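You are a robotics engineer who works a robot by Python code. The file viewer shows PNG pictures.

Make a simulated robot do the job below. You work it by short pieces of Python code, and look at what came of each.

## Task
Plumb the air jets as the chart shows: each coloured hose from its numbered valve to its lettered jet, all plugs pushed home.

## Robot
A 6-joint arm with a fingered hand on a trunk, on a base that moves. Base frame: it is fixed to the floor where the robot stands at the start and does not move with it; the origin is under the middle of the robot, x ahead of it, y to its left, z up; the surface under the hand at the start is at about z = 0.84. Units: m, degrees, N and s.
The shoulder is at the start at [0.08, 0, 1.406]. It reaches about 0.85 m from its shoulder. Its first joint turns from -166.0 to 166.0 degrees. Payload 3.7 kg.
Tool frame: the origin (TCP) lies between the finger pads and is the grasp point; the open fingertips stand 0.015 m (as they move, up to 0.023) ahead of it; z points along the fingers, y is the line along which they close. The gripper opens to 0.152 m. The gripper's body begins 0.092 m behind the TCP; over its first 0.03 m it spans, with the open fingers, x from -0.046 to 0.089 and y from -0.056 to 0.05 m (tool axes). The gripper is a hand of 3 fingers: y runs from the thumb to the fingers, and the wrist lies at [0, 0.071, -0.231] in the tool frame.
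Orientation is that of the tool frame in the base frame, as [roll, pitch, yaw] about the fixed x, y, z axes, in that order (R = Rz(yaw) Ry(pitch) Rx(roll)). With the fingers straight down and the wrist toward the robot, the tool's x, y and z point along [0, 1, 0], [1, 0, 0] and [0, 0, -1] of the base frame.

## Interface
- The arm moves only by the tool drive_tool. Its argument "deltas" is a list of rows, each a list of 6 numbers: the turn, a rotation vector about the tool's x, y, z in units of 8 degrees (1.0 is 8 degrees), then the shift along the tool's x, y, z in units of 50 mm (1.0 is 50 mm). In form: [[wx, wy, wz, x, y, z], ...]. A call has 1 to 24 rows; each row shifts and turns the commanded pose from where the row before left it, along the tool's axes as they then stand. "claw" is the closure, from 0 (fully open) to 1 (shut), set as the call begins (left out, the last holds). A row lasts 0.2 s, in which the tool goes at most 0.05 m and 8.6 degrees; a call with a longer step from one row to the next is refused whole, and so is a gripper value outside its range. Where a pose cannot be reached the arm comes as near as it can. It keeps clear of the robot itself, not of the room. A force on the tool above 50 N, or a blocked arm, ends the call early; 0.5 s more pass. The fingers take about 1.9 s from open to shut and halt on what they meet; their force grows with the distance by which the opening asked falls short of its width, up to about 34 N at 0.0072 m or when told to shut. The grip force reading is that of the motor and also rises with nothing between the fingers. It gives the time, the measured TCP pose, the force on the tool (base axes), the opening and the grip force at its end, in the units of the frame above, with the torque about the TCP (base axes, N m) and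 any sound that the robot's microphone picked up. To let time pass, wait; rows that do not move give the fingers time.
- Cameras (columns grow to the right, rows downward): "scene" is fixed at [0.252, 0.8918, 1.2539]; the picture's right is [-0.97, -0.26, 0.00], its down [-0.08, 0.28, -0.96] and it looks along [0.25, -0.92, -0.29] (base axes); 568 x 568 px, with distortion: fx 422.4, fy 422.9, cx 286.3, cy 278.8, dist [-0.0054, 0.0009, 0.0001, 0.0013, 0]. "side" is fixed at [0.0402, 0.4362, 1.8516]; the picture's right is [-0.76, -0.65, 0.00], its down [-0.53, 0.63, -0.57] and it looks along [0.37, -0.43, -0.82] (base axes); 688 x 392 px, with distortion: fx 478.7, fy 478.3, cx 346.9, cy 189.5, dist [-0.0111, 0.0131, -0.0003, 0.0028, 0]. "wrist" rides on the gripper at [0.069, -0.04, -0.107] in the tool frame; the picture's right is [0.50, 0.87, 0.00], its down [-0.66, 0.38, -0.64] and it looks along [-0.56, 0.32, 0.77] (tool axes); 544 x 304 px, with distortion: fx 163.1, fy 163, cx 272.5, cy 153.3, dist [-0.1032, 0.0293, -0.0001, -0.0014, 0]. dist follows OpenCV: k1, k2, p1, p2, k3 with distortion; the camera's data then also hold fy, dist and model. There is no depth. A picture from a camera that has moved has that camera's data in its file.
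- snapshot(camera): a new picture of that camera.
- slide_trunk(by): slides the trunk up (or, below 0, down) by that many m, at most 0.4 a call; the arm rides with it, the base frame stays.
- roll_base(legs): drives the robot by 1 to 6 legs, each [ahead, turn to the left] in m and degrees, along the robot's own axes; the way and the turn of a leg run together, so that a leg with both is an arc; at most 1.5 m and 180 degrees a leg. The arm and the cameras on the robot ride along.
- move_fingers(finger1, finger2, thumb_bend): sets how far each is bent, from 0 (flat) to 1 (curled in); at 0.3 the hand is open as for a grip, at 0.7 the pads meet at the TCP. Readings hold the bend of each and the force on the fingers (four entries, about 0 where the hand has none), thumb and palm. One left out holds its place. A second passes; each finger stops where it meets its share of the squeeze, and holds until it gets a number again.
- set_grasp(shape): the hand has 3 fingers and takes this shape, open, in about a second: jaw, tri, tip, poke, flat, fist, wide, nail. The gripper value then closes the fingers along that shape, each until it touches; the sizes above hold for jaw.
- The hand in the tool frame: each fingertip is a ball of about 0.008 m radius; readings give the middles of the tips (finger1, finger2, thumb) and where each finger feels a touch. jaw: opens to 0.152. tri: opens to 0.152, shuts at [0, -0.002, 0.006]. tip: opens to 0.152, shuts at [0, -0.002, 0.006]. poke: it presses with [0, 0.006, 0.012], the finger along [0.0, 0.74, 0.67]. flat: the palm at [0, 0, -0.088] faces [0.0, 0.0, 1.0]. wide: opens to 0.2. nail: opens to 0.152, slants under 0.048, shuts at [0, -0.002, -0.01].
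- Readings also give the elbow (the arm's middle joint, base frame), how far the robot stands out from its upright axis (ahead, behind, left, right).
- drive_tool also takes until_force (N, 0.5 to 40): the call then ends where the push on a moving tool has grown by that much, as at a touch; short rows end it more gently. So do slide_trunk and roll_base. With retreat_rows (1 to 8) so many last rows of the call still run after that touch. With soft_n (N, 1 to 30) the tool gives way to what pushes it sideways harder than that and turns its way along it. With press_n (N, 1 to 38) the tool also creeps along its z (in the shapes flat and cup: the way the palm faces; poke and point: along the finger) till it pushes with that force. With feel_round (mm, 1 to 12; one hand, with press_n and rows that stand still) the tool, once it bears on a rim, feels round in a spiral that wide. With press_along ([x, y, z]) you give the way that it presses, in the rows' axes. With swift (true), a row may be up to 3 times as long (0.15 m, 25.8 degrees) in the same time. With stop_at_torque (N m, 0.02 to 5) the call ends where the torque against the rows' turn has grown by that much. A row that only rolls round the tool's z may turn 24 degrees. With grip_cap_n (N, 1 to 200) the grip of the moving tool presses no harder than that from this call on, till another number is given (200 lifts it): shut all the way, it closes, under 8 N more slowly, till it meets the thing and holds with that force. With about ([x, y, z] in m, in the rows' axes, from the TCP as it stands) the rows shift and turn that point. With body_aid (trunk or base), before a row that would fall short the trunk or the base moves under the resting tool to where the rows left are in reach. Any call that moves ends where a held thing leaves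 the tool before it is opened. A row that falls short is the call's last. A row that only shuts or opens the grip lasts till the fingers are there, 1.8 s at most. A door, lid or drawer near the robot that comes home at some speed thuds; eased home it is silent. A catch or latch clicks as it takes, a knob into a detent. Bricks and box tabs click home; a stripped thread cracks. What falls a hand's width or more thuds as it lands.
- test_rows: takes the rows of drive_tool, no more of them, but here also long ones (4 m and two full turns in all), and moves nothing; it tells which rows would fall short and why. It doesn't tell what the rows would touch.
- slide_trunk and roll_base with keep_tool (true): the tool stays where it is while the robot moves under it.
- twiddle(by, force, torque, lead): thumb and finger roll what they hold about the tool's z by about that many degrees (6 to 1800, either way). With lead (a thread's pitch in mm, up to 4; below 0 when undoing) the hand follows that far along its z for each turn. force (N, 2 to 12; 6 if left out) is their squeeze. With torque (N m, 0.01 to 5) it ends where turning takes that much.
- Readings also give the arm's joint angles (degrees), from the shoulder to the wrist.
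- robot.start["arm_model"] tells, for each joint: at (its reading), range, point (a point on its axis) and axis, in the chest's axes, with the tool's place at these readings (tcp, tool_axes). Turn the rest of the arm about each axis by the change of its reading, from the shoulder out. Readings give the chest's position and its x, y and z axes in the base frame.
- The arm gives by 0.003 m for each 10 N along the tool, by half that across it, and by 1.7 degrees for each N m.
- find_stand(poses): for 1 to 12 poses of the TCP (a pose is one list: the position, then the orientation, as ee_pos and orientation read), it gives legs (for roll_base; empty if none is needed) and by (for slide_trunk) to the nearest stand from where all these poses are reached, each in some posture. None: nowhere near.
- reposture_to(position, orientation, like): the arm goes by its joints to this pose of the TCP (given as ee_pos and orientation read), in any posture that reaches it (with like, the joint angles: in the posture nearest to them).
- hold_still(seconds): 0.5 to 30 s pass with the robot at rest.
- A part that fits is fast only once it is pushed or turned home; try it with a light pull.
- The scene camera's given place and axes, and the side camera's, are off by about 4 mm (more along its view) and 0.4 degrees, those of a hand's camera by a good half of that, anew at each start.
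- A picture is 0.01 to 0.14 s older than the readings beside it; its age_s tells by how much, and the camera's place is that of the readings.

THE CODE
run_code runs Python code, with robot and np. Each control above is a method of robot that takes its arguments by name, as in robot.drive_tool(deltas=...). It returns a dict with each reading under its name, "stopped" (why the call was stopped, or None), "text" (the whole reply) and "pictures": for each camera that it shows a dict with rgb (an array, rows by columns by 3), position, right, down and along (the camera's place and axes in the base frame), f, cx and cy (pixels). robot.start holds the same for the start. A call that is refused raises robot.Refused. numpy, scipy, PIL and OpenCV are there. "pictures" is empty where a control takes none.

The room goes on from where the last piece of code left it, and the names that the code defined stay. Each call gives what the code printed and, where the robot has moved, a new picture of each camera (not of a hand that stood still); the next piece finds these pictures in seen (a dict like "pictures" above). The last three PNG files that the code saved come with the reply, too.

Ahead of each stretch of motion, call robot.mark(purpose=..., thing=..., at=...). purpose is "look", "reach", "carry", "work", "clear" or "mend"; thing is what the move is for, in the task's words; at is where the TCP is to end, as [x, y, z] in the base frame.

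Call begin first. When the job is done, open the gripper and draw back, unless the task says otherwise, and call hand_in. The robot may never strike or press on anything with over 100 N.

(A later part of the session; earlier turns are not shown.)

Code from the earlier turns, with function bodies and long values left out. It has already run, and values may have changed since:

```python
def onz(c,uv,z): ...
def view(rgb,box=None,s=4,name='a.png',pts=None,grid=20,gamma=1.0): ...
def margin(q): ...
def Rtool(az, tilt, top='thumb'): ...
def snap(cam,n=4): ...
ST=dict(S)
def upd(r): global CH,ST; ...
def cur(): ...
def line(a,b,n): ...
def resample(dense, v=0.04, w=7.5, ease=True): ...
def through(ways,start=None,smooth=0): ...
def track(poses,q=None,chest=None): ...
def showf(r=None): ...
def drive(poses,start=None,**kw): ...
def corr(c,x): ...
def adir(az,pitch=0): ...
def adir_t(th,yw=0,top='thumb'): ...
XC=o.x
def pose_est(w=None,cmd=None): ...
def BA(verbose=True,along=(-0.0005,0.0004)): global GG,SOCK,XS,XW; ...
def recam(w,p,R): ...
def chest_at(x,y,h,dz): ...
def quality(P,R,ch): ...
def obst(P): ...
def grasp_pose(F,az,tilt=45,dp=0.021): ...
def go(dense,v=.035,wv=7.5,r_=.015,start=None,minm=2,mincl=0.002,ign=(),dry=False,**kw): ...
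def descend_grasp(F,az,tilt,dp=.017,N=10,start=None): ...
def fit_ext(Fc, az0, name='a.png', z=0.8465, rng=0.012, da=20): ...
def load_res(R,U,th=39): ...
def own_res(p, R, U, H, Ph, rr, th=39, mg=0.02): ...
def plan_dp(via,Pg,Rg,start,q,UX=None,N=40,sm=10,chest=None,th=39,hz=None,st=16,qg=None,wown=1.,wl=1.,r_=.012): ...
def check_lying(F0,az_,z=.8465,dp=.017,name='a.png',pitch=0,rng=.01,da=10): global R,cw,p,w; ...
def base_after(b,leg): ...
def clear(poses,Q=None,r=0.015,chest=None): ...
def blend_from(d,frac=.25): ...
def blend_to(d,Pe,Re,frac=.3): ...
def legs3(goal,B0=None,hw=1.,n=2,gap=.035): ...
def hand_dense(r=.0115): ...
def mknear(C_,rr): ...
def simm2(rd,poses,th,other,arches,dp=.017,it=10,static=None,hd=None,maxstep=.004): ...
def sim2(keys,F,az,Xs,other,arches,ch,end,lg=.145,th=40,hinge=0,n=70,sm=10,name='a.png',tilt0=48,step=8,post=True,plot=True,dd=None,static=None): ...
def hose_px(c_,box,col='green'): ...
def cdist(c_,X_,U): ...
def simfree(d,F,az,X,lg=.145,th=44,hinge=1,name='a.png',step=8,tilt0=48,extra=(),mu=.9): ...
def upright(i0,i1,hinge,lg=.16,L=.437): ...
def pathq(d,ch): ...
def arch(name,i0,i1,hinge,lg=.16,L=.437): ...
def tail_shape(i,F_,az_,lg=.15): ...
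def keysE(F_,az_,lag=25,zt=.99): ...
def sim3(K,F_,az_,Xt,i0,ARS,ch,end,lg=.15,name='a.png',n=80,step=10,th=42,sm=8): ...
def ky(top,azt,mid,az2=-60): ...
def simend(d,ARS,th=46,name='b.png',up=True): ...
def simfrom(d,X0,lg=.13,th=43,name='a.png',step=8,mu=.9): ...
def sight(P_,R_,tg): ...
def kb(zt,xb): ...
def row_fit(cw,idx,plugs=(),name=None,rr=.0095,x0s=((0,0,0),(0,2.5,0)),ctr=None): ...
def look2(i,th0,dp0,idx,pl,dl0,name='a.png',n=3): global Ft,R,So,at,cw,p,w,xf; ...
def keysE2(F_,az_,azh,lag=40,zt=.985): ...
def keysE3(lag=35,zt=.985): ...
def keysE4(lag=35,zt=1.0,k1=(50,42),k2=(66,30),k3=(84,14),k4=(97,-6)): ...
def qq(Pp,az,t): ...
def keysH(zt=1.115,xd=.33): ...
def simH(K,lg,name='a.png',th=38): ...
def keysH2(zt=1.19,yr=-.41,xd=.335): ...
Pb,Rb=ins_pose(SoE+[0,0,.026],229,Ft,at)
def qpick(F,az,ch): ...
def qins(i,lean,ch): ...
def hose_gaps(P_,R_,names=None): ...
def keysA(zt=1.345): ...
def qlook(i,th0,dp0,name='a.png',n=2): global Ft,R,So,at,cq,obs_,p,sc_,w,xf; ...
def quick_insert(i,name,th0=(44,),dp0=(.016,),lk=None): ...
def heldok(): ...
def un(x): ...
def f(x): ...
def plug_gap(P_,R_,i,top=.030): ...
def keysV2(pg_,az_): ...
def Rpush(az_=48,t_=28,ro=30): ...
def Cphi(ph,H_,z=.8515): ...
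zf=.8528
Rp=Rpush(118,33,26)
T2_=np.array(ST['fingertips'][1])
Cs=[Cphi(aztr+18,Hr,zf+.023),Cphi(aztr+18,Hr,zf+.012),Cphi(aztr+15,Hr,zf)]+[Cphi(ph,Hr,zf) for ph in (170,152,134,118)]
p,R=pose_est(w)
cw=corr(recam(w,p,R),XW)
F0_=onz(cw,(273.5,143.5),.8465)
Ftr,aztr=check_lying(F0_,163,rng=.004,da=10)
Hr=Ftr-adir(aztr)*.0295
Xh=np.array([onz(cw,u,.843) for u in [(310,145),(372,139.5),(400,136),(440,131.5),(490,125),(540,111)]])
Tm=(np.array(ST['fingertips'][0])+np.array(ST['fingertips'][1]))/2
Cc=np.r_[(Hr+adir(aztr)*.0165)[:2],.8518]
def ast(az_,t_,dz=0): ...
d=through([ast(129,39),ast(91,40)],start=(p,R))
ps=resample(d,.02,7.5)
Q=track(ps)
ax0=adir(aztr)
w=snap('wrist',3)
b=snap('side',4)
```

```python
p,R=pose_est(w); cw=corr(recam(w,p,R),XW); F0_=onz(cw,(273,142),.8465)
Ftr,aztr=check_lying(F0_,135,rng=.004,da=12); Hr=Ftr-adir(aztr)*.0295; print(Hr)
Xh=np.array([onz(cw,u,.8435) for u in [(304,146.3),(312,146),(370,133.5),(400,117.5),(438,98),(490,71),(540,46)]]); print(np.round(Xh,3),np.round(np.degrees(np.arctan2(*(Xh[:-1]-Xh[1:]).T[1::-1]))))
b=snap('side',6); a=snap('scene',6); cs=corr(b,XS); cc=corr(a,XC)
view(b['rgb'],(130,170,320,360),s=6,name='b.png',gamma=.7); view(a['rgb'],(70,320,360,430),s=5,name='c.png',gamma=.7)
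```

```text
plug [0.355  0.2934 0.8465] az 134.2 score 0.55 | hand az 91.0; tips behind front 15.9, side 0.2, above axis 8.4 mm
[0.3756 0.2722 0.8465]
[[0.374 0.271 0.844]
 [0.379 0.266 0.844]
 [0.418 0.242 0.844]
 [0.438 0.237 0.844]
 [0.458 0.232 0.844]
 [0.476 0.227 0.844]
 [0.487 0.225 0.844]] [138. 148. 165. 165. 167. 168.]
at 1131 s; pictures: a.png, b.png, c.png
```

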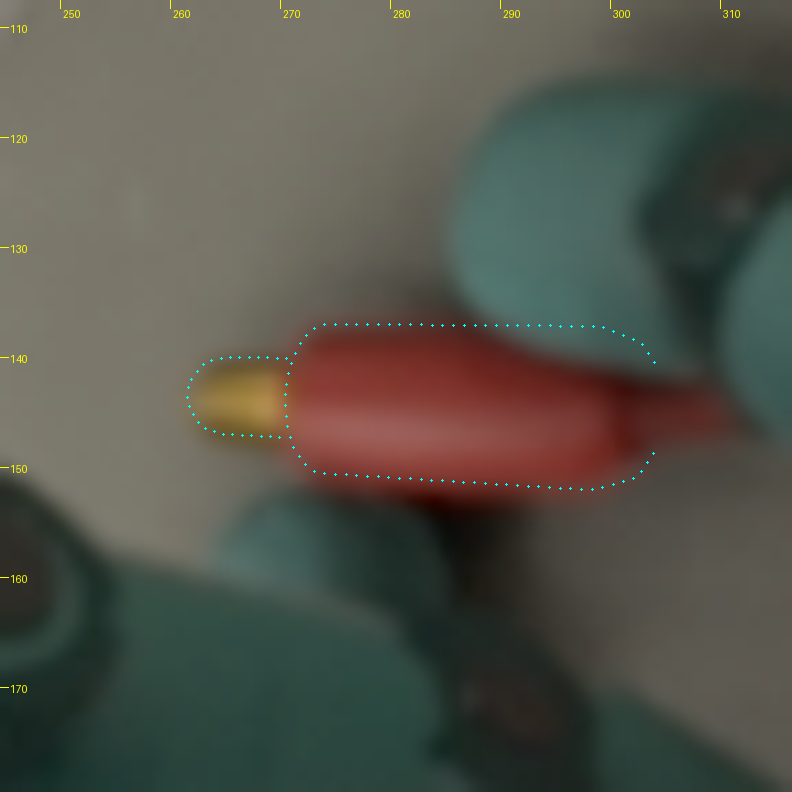

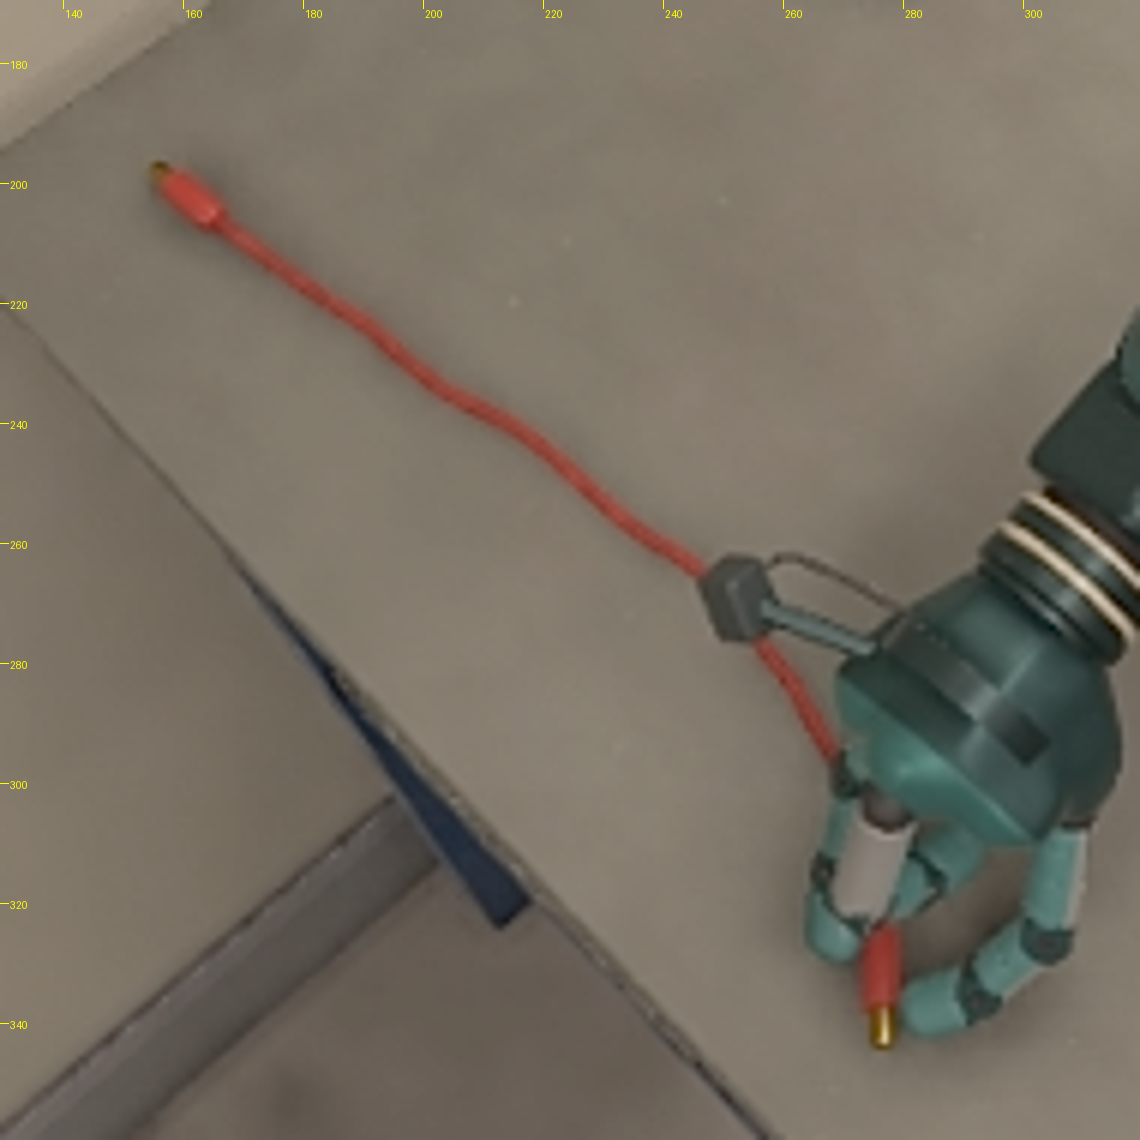

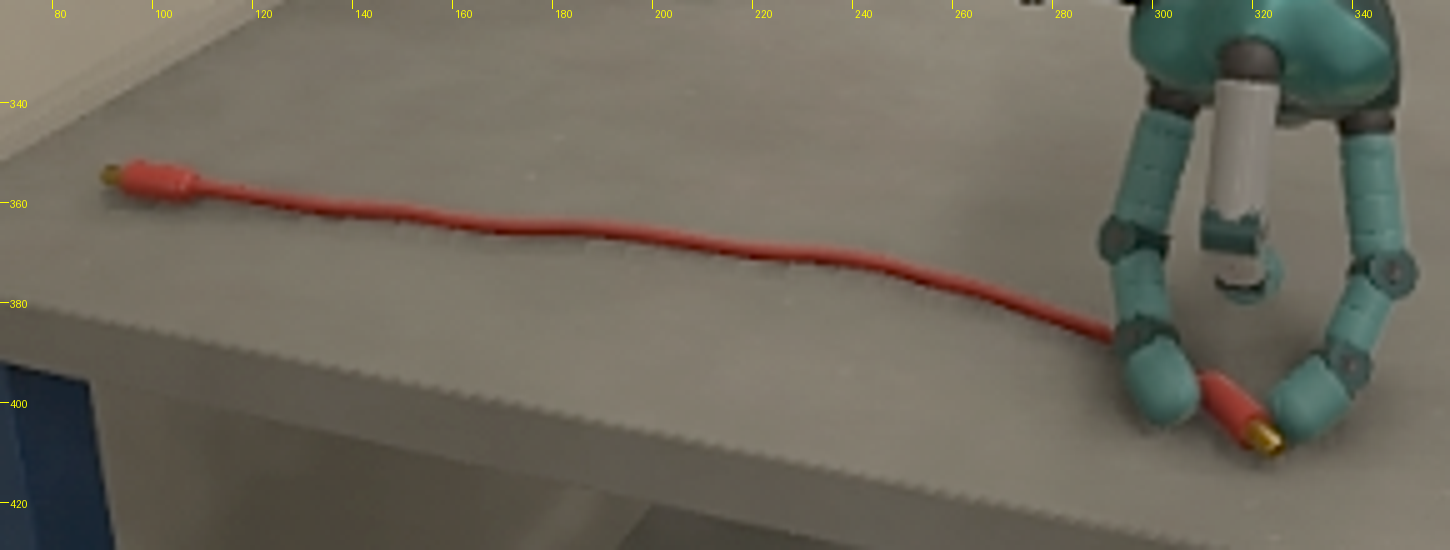

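```python
print(ST['time_s'],ST['finger forces'],ST['fingertips'])
r=upd(robot.hold_still(seconds=2)); showf()
Ftr,aztr=check_lying(Ftr,aztr,rng=.004,da=12)
view(w['rgb'],(240,20,544,200),s=4,name='b.png',gamma=.6)
```

```text
1130.5 [0.6, 0.4, 0.0, 0.0, 0.1, 0.1] [[0.0163, 0.0089, 0.0037], [-0.0158, 0.0093, 0.0056], [0.0, 0.03, -0.0397]]
bend [0.63, 0.65, 1.0] forces [0.6, 1.0, 0.0, 0.0, 0.0, 0.0] tips [[0.0187, 0.0109, 0.0068], [-0.0149, 0.0087, 0.0055], [0.0, 0.03, -0.0397]] {'touch': [[0.0132, 0.0162, 0.0048], [-0.0096, 0.0082, 0.0112], None]}
plug [0.355  0.2931 0.8465] az 133.4 score 0.42 | hand az 90.9; tips behind front 16.0, side -2.0, above axis 6.5 mm
at 1134 s; pictures: scene, wrist, side, a.png, b.png
```

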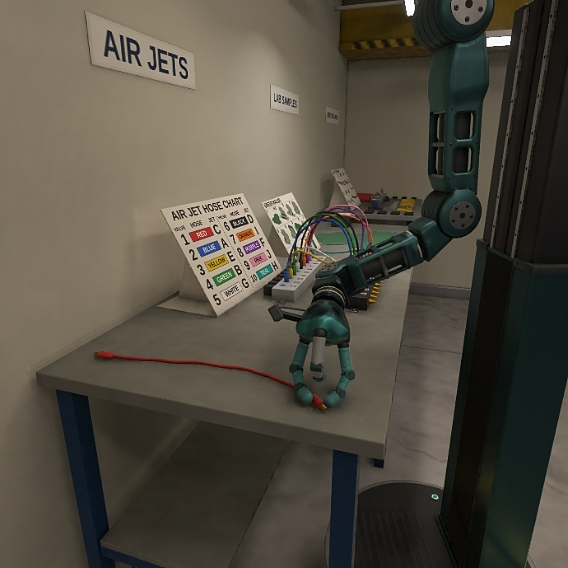

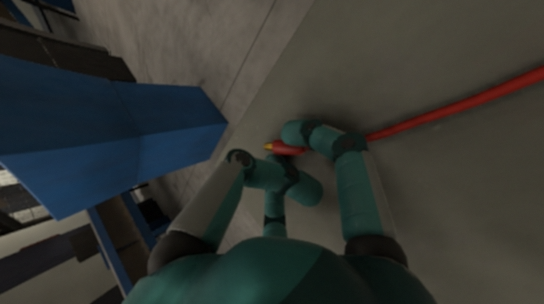

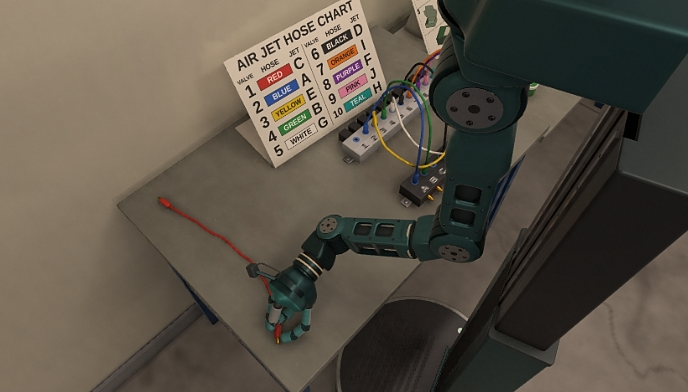

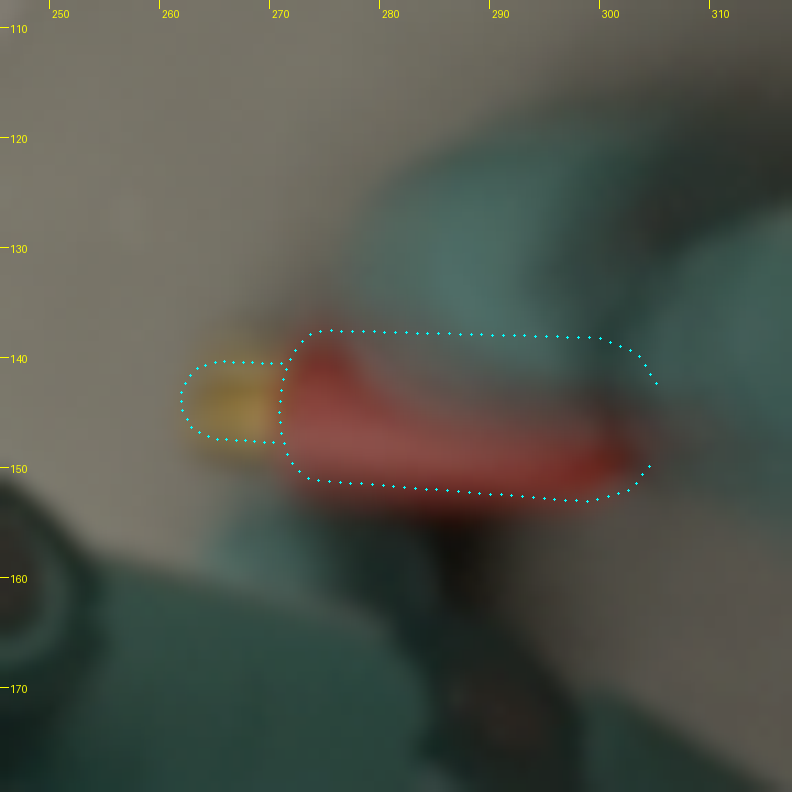

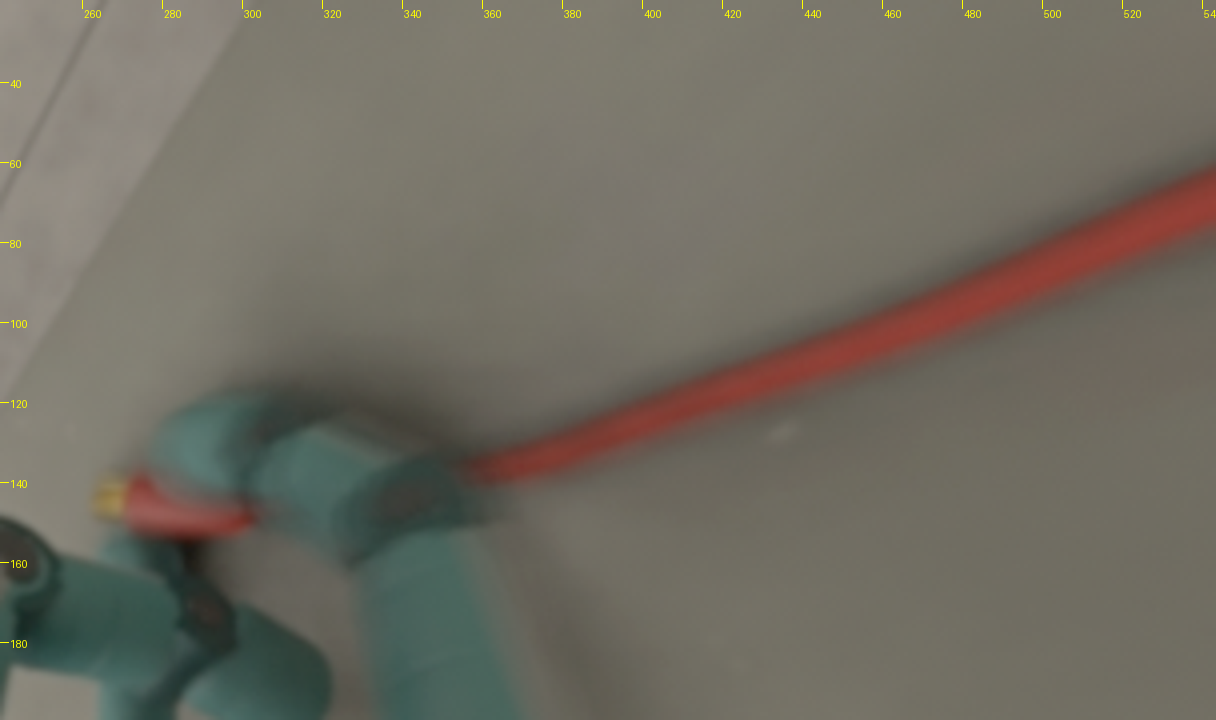

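```python
p,R=cur(); Cc=np.r_[(Ftr-adir(aztr)*.0145)[:2],.8518]
d=through([ast(118,41),ast(132,43,.012)],start=(p,R)); ps=resample(d,.02,7.5)
robot.mark(purpose='reach',thing='red hose, near plug',at=[float(v) for v in ps[-1][0]])
r=drive(ps,start=(p,R)); showf()
Ftr,aztr=check_lying(Ftr,140,rng=.012,da=20)
view(w['rgb'],(240,60,544,304),s=4,name='b.png',gamma=.6)
b=snap('side',4); a=snap('scene',4); cs=corr(b,XS); cc=corr(a,XC); view(b['rgb'],(130,170,320,360),s=6,name='c.png',gamma=.7)
```

```text
t 1135.8 stop None pos [0.3619, 0.2848, 0.8744] rpy [-136.7, 0.0, 41.9] F [-0.5, 0.2, 0.4] w 0.0382 ff 0.0 q [-6.4, 13.3, 0.0, 49.1, 73.8, -105.3, 58.8] chest [0.1176, -0.0082, 1.4708]
bend [0.64, 0.63, 1.0] forces [0.0, 0.0, 0.1, 0.0, 0.0, 0.0] tips [[0.0175, 0.0092, 0.0061], [-0.0202, 0.0106, 0.0034], [0.0002, 0.0287, -0.0404]] {}
plug [0.3462 0.2904 0.8465] az 150.9 score 0.63 | hand az 131.9; tips behind front 20.1, side 0.2, above axis 18.0 mm
at 1138 s; pictures: scene, wrist, side, a.png, b.png, c.png
```

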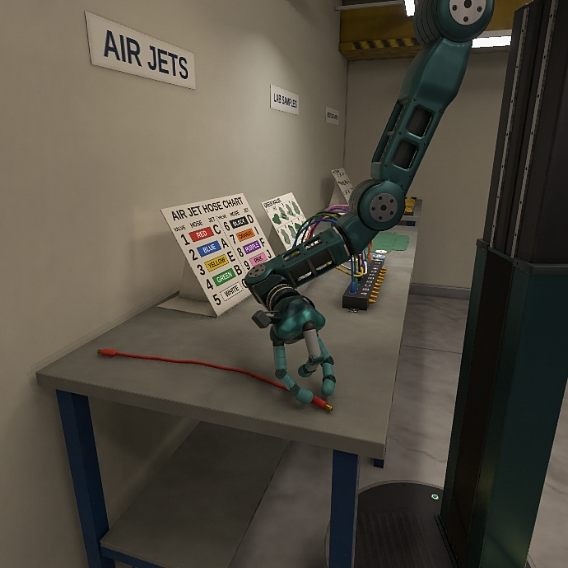

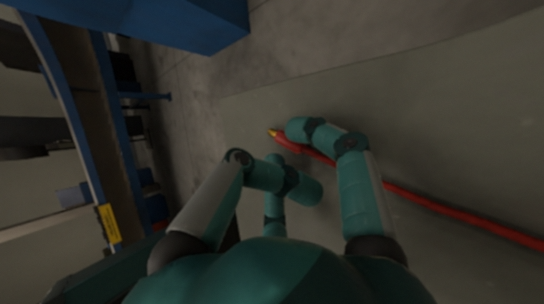

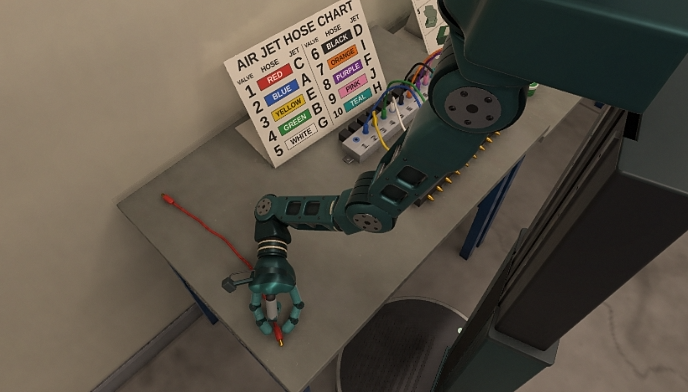

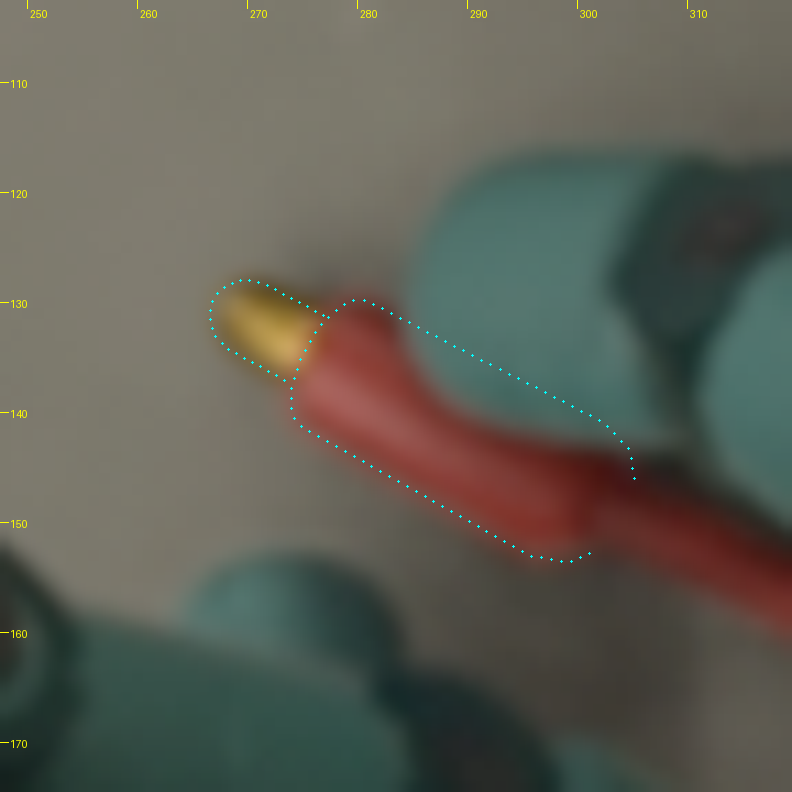

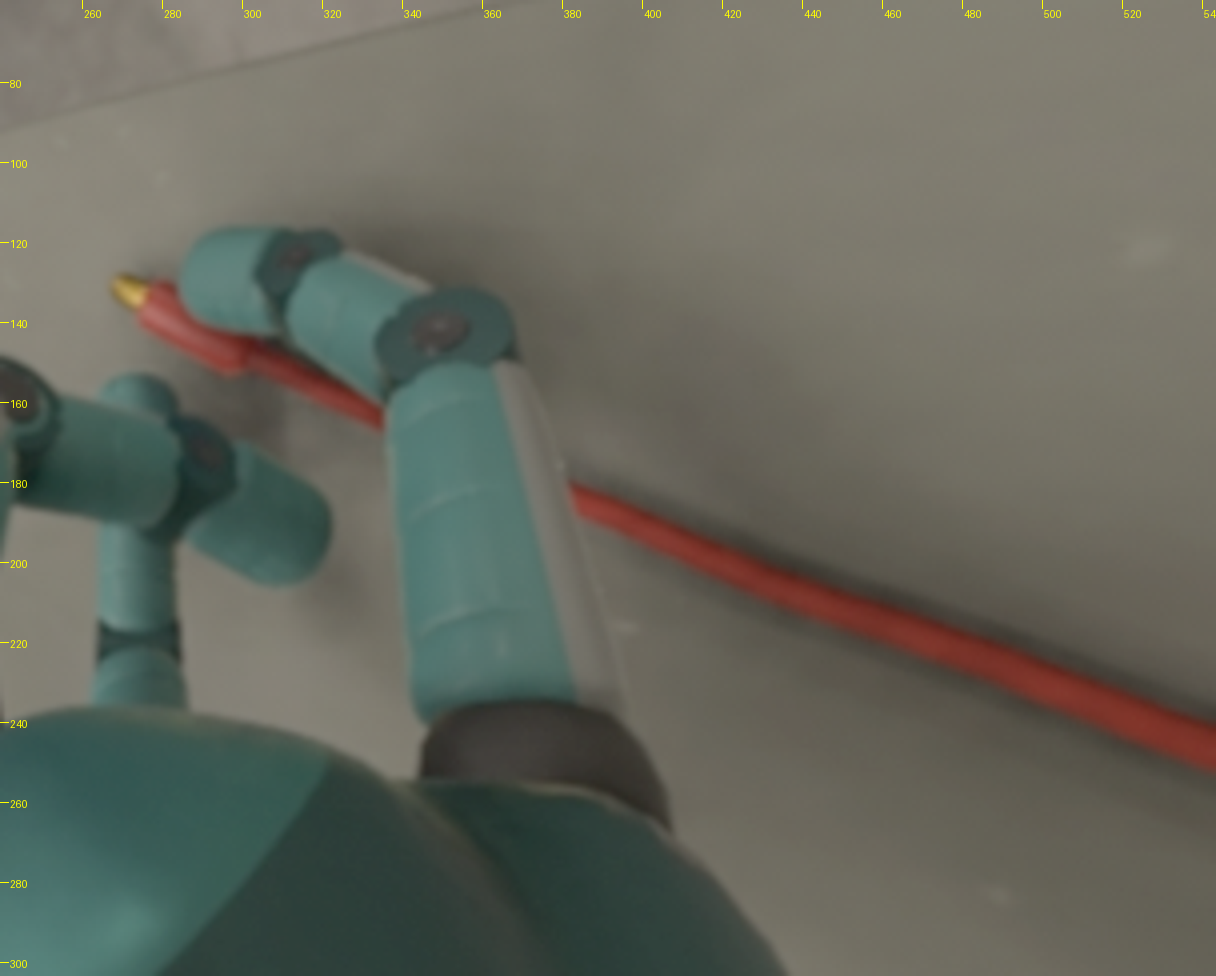

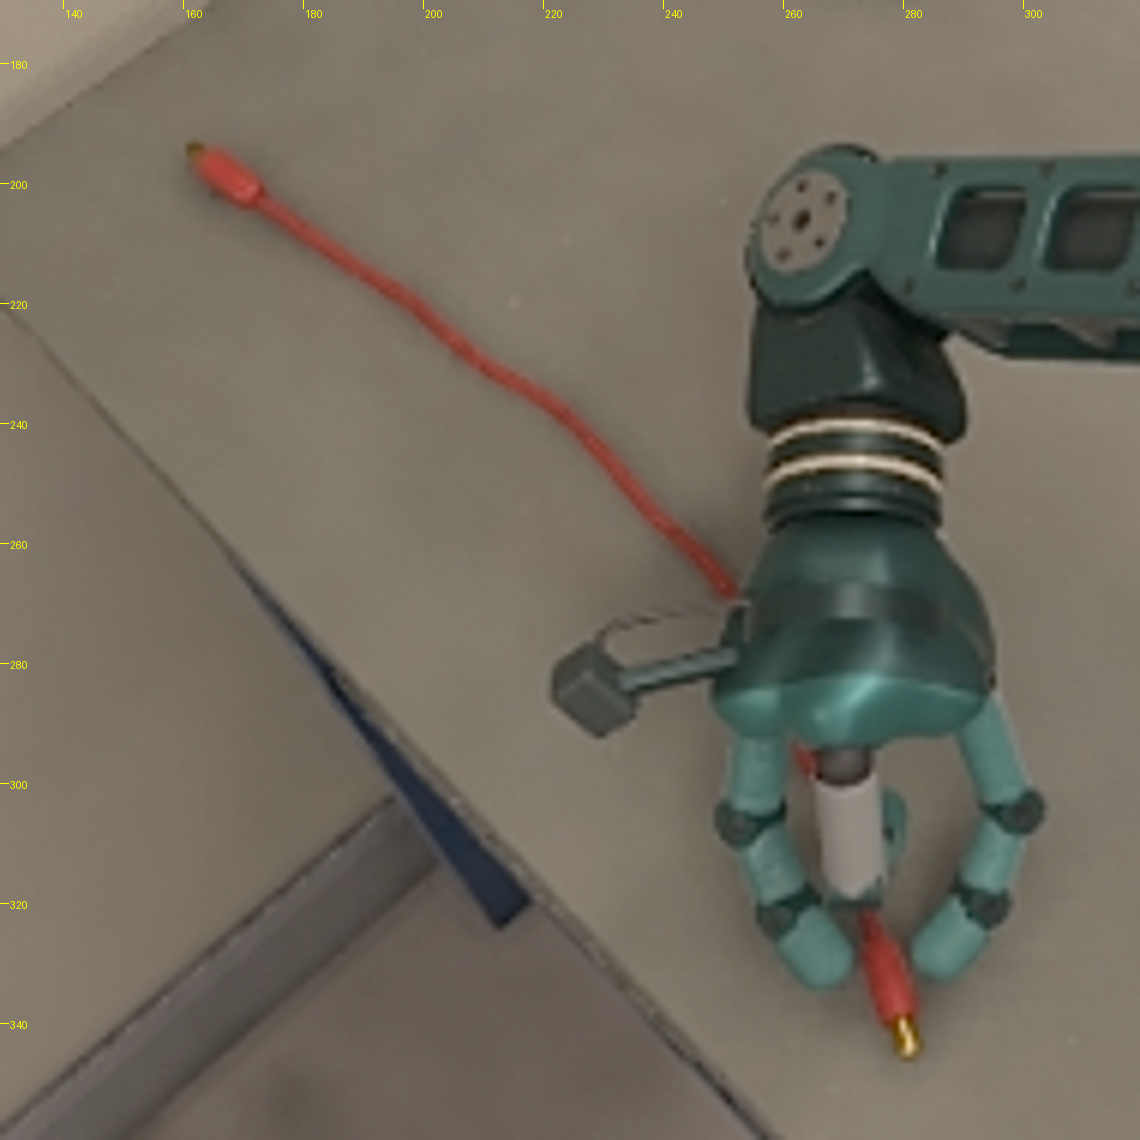

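```python
import time, inspect
side=snap('side',6); scene=snap('scene',6); w=snap('wrist',6)
cs=corr(side,XS); cc=corr(scene,XC)
view(side['rgb'],None,s=2,name='a.png',grid=40); view(scene['rgb'],None,s=2,name='b.png',grid=40); view(w['rgb'],None,s=2.5,name='c.png',grid=40,gamma=.7)
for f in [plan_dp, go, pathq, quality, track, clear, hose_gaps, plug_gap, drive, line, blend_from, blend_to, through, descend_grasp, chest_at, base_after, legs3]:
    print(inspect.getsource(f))
```

```text
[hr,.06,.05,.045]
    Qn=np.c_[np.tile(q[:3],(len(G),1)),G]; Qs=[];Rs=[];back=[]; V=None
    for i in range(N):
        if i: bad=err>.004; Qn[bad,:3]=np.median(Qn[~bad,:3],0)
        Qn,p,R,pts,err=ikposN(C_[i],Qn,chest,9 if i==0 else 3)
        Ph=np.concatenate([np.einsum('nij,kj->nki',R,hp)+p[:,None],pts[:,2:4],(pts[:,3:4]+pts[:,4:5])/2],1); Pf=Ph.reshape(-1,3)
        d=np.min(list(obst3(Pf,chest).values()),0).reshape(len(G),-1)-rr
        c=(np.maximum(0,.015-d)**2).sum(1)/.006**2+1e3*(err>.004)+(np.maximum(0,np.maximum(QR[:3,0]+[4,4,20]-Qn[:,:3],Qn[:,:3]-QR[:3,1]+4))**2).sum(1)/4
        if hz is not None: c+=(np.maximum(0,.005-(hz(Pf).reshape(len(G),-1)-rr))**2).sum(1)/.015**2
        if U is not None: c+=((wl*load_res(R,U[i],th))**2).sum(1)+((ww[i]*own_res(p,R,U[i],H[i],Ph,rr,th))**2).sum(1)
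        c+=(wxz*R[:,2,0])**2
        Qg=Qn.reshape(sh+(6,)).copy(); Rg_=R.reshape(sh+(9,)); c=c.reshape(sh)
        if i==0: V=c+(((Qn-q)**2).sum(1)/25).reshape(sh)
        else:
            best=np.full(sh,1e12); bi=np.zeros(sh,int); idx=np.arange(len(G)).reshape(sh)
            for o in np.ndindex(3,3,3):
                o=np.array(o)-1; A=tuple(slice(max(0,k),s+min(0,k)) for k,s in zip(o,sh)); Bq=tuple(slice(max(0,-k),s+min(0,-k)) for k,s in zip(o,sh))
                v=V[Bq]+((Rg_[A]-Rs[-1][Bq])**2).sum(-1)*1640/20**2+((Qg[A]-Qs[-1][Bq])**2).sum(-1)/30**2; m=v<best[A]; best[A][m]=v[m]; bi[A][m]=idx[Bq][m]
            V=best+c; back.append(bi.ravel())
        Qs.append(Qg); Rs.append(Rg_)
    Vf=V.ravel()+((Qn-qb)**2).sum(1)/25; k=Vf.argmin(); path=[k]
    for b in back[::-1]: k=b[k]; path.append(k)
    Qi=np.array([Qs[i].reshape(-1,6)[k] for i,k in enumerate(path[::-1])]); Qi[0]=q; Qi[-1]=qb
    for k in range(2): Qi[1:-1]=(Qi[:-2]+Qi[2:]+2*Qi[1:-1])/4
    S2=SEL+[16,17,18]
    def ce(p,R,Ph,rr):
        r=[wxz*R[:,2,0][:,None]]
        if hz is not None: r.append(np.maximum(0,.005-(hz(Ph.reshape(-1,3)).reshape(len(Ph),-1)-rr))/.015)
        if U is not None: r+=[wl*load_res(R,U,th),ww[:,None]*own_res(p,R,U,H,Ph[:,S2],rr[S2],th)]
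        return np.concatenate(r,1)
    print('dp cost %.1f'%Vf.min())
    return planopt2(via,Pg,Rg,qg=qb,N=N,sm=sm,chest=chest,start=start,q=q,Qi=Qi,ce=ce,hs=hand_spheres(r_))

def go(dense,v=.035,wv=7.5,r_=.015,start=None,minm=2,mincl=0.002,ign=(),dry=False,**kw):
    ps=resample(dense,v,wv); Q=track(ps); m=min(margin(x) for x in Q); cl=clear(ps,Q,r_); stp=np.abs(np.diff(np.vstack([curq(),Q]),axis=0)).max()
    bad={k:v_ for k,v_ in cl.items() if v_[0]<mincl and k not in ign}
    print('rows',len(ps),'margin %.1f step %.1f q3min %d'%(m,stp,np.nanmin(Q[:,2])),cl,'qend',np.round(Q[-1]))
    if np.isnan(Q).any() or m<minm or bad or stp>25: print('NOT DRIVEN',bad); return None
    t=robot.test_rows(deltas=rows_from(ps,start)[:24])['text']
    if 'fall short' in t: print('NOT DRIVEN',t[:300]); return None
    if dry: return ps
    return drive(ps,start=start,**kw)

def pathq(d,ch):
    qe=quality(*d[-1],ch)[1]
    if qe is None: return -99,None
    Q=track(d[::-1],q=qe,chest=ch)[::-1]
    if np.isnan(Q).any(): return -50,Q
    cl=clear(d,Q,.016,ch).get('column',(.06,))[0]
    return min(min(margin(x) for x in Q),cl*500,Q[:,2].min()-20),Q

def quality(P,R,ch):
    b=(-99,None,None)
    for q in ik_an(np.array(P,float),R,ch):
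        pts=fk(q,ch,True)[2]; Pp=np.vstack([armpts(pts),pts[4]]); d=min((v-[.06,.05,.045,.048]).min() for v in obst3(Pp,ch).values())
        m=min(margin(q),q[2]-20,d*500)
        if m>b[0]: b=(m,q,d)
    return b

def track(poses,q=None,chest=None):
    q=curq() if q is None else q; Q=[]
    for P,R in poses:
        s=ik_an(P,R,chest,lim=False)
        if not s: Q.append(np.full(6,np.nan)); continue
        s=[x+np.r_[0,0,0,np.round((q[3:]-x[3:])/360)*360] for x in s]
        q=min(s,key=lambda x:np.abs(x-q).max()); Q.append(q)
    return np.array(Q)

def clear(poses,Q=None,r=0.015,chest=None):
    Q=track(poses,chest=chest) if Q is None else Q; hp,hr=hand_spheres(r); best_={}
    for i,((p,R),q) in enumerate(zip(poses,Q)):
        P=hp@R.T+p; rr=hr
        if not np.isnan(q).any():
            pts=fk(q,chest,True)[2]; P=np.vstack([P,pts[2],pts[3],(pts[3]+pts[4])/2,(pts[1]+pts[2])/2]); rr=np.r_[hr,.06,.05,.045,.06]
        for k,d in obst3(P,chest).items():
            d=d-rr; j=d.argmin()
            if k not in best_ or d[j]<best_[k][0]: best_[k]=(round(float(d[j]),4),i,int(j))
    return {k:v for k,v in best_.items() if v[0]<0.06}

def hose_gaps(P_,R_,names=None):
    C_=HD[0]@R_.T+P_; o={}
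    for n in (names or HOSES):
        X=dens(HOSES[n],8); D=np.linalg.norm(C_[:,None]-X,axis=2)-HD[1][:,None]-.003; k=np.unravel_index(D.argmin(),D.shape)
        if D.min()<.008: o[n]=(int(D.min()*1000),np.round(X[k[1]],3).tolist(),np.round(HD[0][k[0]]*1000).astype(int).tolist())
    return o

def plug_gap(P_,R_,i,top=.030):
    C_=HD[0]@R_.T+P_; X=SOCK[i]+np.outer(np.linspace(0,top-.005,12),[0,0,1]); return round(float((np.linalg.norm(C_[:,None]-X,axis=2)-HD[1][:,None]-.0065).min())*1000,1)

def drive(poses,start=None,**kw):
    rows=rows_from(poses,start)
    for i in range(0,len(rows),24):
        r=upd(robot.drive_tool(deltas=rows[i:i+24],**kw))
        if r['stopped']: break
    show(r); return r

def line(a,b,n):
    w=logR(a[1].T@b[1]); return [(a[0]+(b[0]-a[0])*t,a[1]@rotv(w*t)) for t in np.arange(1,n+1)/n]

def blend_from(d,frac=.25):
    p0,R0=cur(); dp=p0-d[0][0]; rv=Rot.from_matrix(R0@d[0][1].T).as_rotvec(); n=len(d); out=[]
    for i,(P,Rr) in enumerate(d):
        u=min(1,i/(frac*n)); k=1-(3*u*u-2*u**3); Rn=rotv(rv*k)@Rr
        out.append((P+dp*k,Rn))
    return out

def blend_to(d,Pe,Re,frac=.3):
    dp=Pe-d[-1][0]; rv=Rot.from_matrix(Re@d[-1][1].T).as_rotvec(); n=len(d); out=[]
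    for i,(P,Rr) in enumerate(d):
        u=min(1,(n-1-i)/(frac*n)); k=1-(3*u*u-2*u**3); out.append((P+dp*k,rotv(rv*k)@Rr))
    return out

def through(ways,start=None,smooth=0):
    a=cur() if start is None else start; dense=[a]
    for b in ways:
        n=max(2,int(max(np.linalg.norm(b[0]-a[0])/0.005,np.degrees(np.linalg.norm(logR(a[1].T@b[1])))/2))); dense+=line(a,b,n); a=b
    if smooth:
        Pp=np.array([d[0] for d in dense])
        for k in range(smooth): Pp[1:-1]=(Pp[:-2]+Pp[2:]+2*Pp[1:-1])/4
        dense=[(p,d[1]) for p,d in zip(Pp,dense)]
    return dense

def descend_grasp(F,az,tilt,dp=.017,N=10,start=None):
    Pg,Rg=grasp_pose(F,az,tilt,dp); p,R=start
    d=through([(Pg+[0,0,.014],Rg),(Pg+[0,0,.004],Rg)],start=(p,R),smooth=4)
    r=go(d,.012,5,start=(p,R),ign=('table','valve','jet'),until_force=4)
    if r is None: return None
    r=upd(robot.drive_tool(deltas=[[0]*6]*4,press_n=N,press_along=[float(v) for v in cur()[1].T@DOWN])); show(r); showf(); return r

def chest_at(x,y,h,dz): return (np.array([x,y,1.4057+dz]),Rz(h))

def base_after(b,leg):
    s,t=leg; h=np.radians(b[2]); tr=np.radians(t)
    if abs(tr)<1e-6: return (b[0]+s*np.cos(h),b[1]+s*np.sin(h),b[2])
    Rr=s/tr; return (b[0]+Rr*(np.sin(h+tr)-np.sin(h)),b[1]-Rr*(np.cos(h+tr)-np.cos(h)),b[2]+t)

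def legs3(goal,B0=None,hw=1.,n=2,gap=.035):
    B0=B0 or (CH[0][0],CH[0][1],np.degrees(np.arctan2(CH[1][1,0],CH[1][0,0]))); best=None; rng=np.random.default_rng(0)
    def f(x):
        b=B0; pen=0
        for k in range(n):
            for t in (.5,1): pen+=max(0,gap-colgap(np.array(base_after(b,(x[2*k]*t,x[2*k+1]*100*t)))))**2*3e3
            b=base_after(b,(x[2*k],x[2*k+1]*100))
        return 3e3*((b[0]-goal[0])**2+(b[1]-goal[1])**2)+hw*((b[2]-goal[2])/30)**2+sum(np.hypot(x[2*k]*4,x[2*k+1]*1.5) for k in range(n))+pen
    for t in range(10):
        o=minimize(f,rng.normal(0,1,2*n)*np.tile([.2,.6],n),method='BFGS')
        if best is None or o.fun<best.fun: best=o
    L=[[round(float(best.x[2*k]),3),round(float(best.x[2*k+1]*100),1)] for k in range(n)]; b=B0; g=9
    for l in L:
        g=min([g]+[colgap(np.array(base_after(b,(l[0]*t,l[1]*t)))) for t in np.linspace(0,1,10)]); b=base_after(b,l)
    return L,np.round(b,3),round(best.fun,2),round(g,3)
at 1140 s; pictures: a.png, b.png, c.png
```

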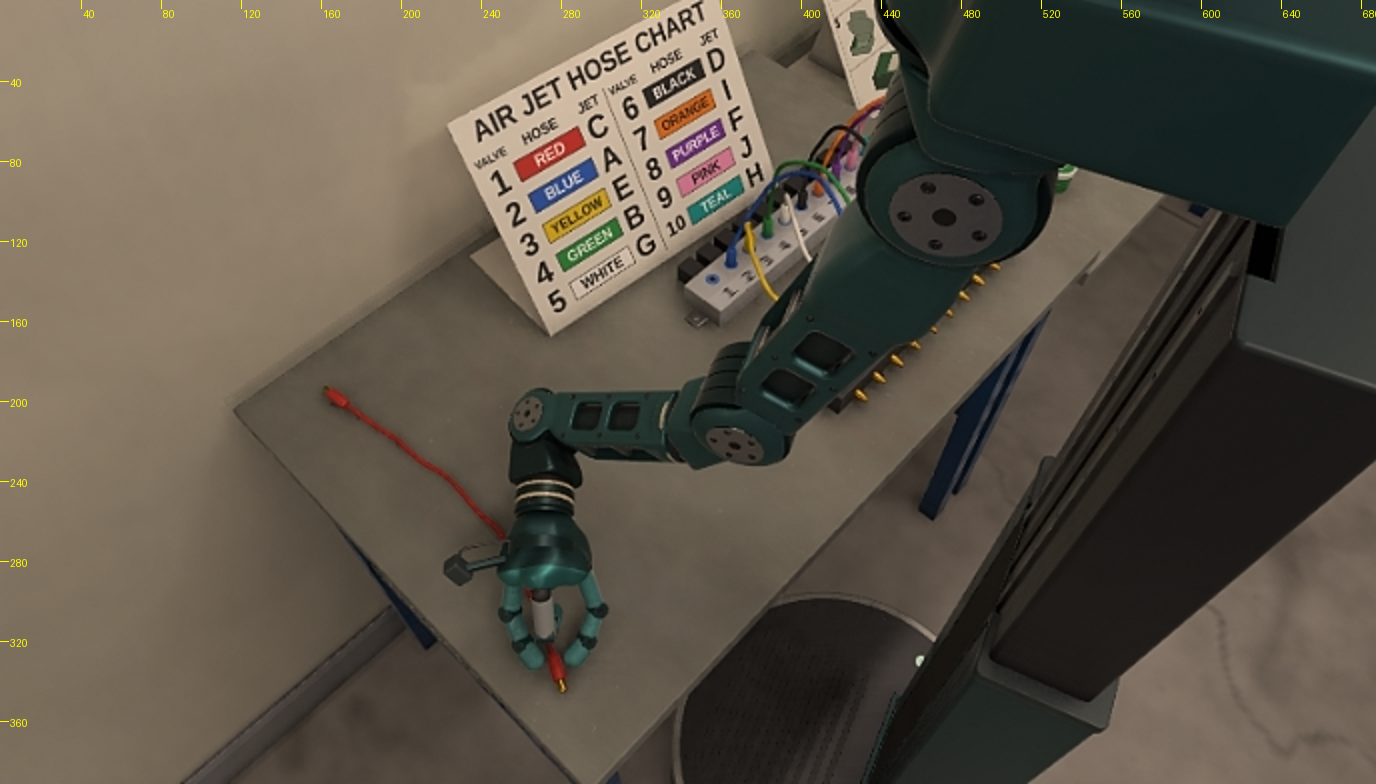

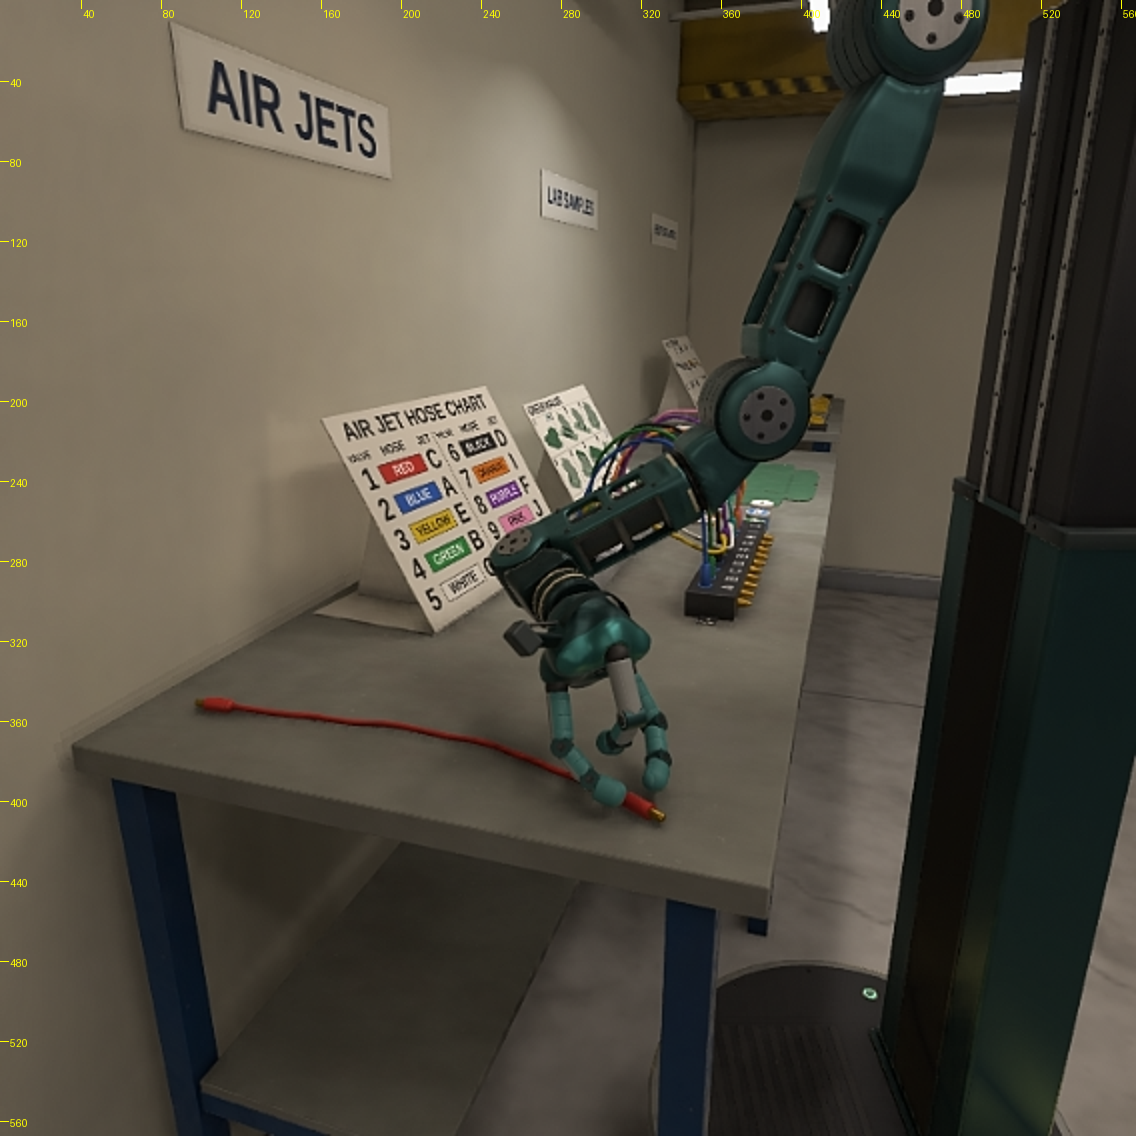

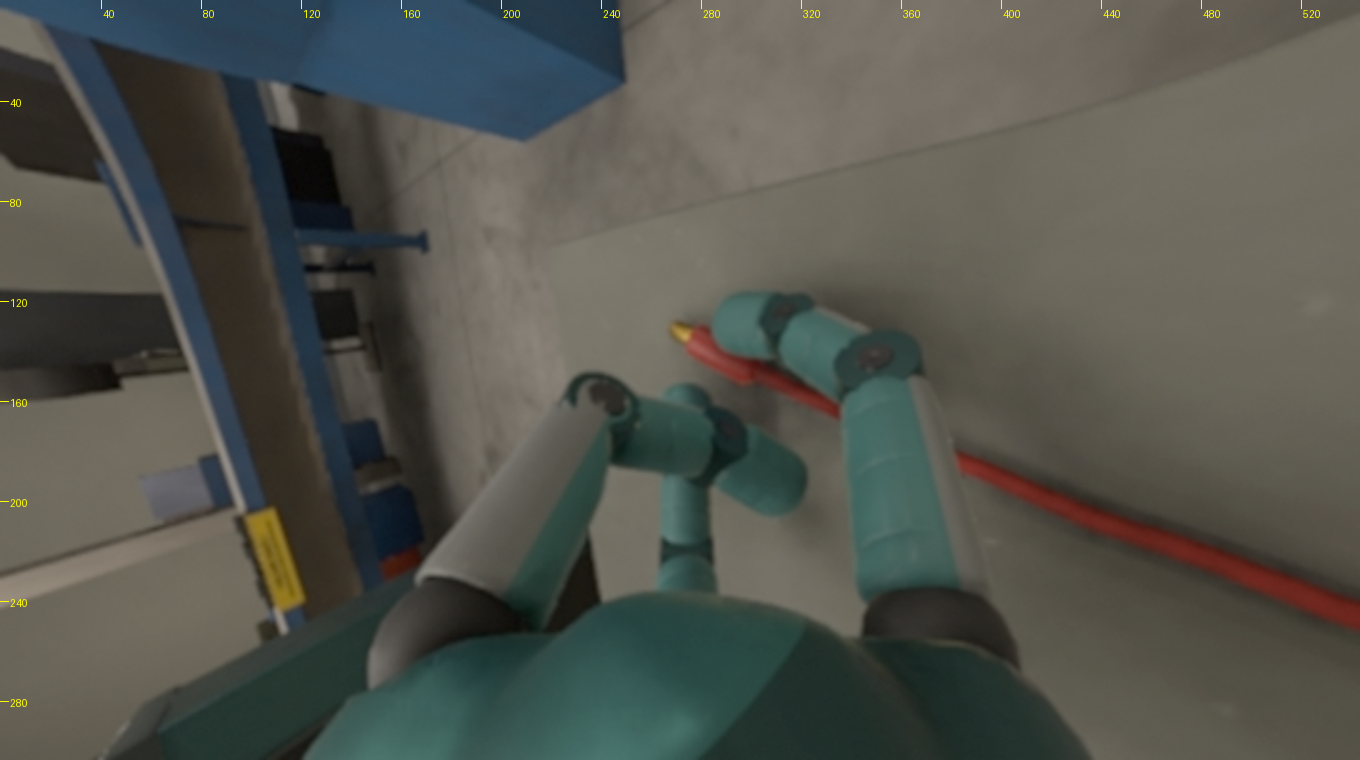

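```python
view(side['rgb'],(140,175,310,360),s=6,name='a.png',grid=10,gamma=.8)
Ff=onz(cs,(164.5,195.5),.8465); print(Ff)
Ffr,azf=fit_ext(Ff,10,'b.png')
view(scene['rgb'],(85,330,345,430),s=6,name='c.png',grid=10,gamma=.8)
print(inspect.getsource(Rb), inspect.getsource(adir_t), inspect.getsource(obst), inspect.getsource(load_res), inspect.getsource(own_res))
```

```text
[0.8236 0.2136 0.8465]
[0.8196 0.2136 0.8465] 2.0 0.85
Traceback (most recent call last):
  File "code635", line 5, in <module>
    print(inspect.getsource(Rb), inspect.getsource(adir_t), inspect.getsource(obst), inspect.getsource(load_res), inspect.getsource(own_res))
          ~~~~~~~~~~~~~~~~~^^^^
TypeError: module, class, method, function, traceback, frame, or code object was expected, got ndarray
at 1140 s; pictures: a.png, b.png, c.png
```

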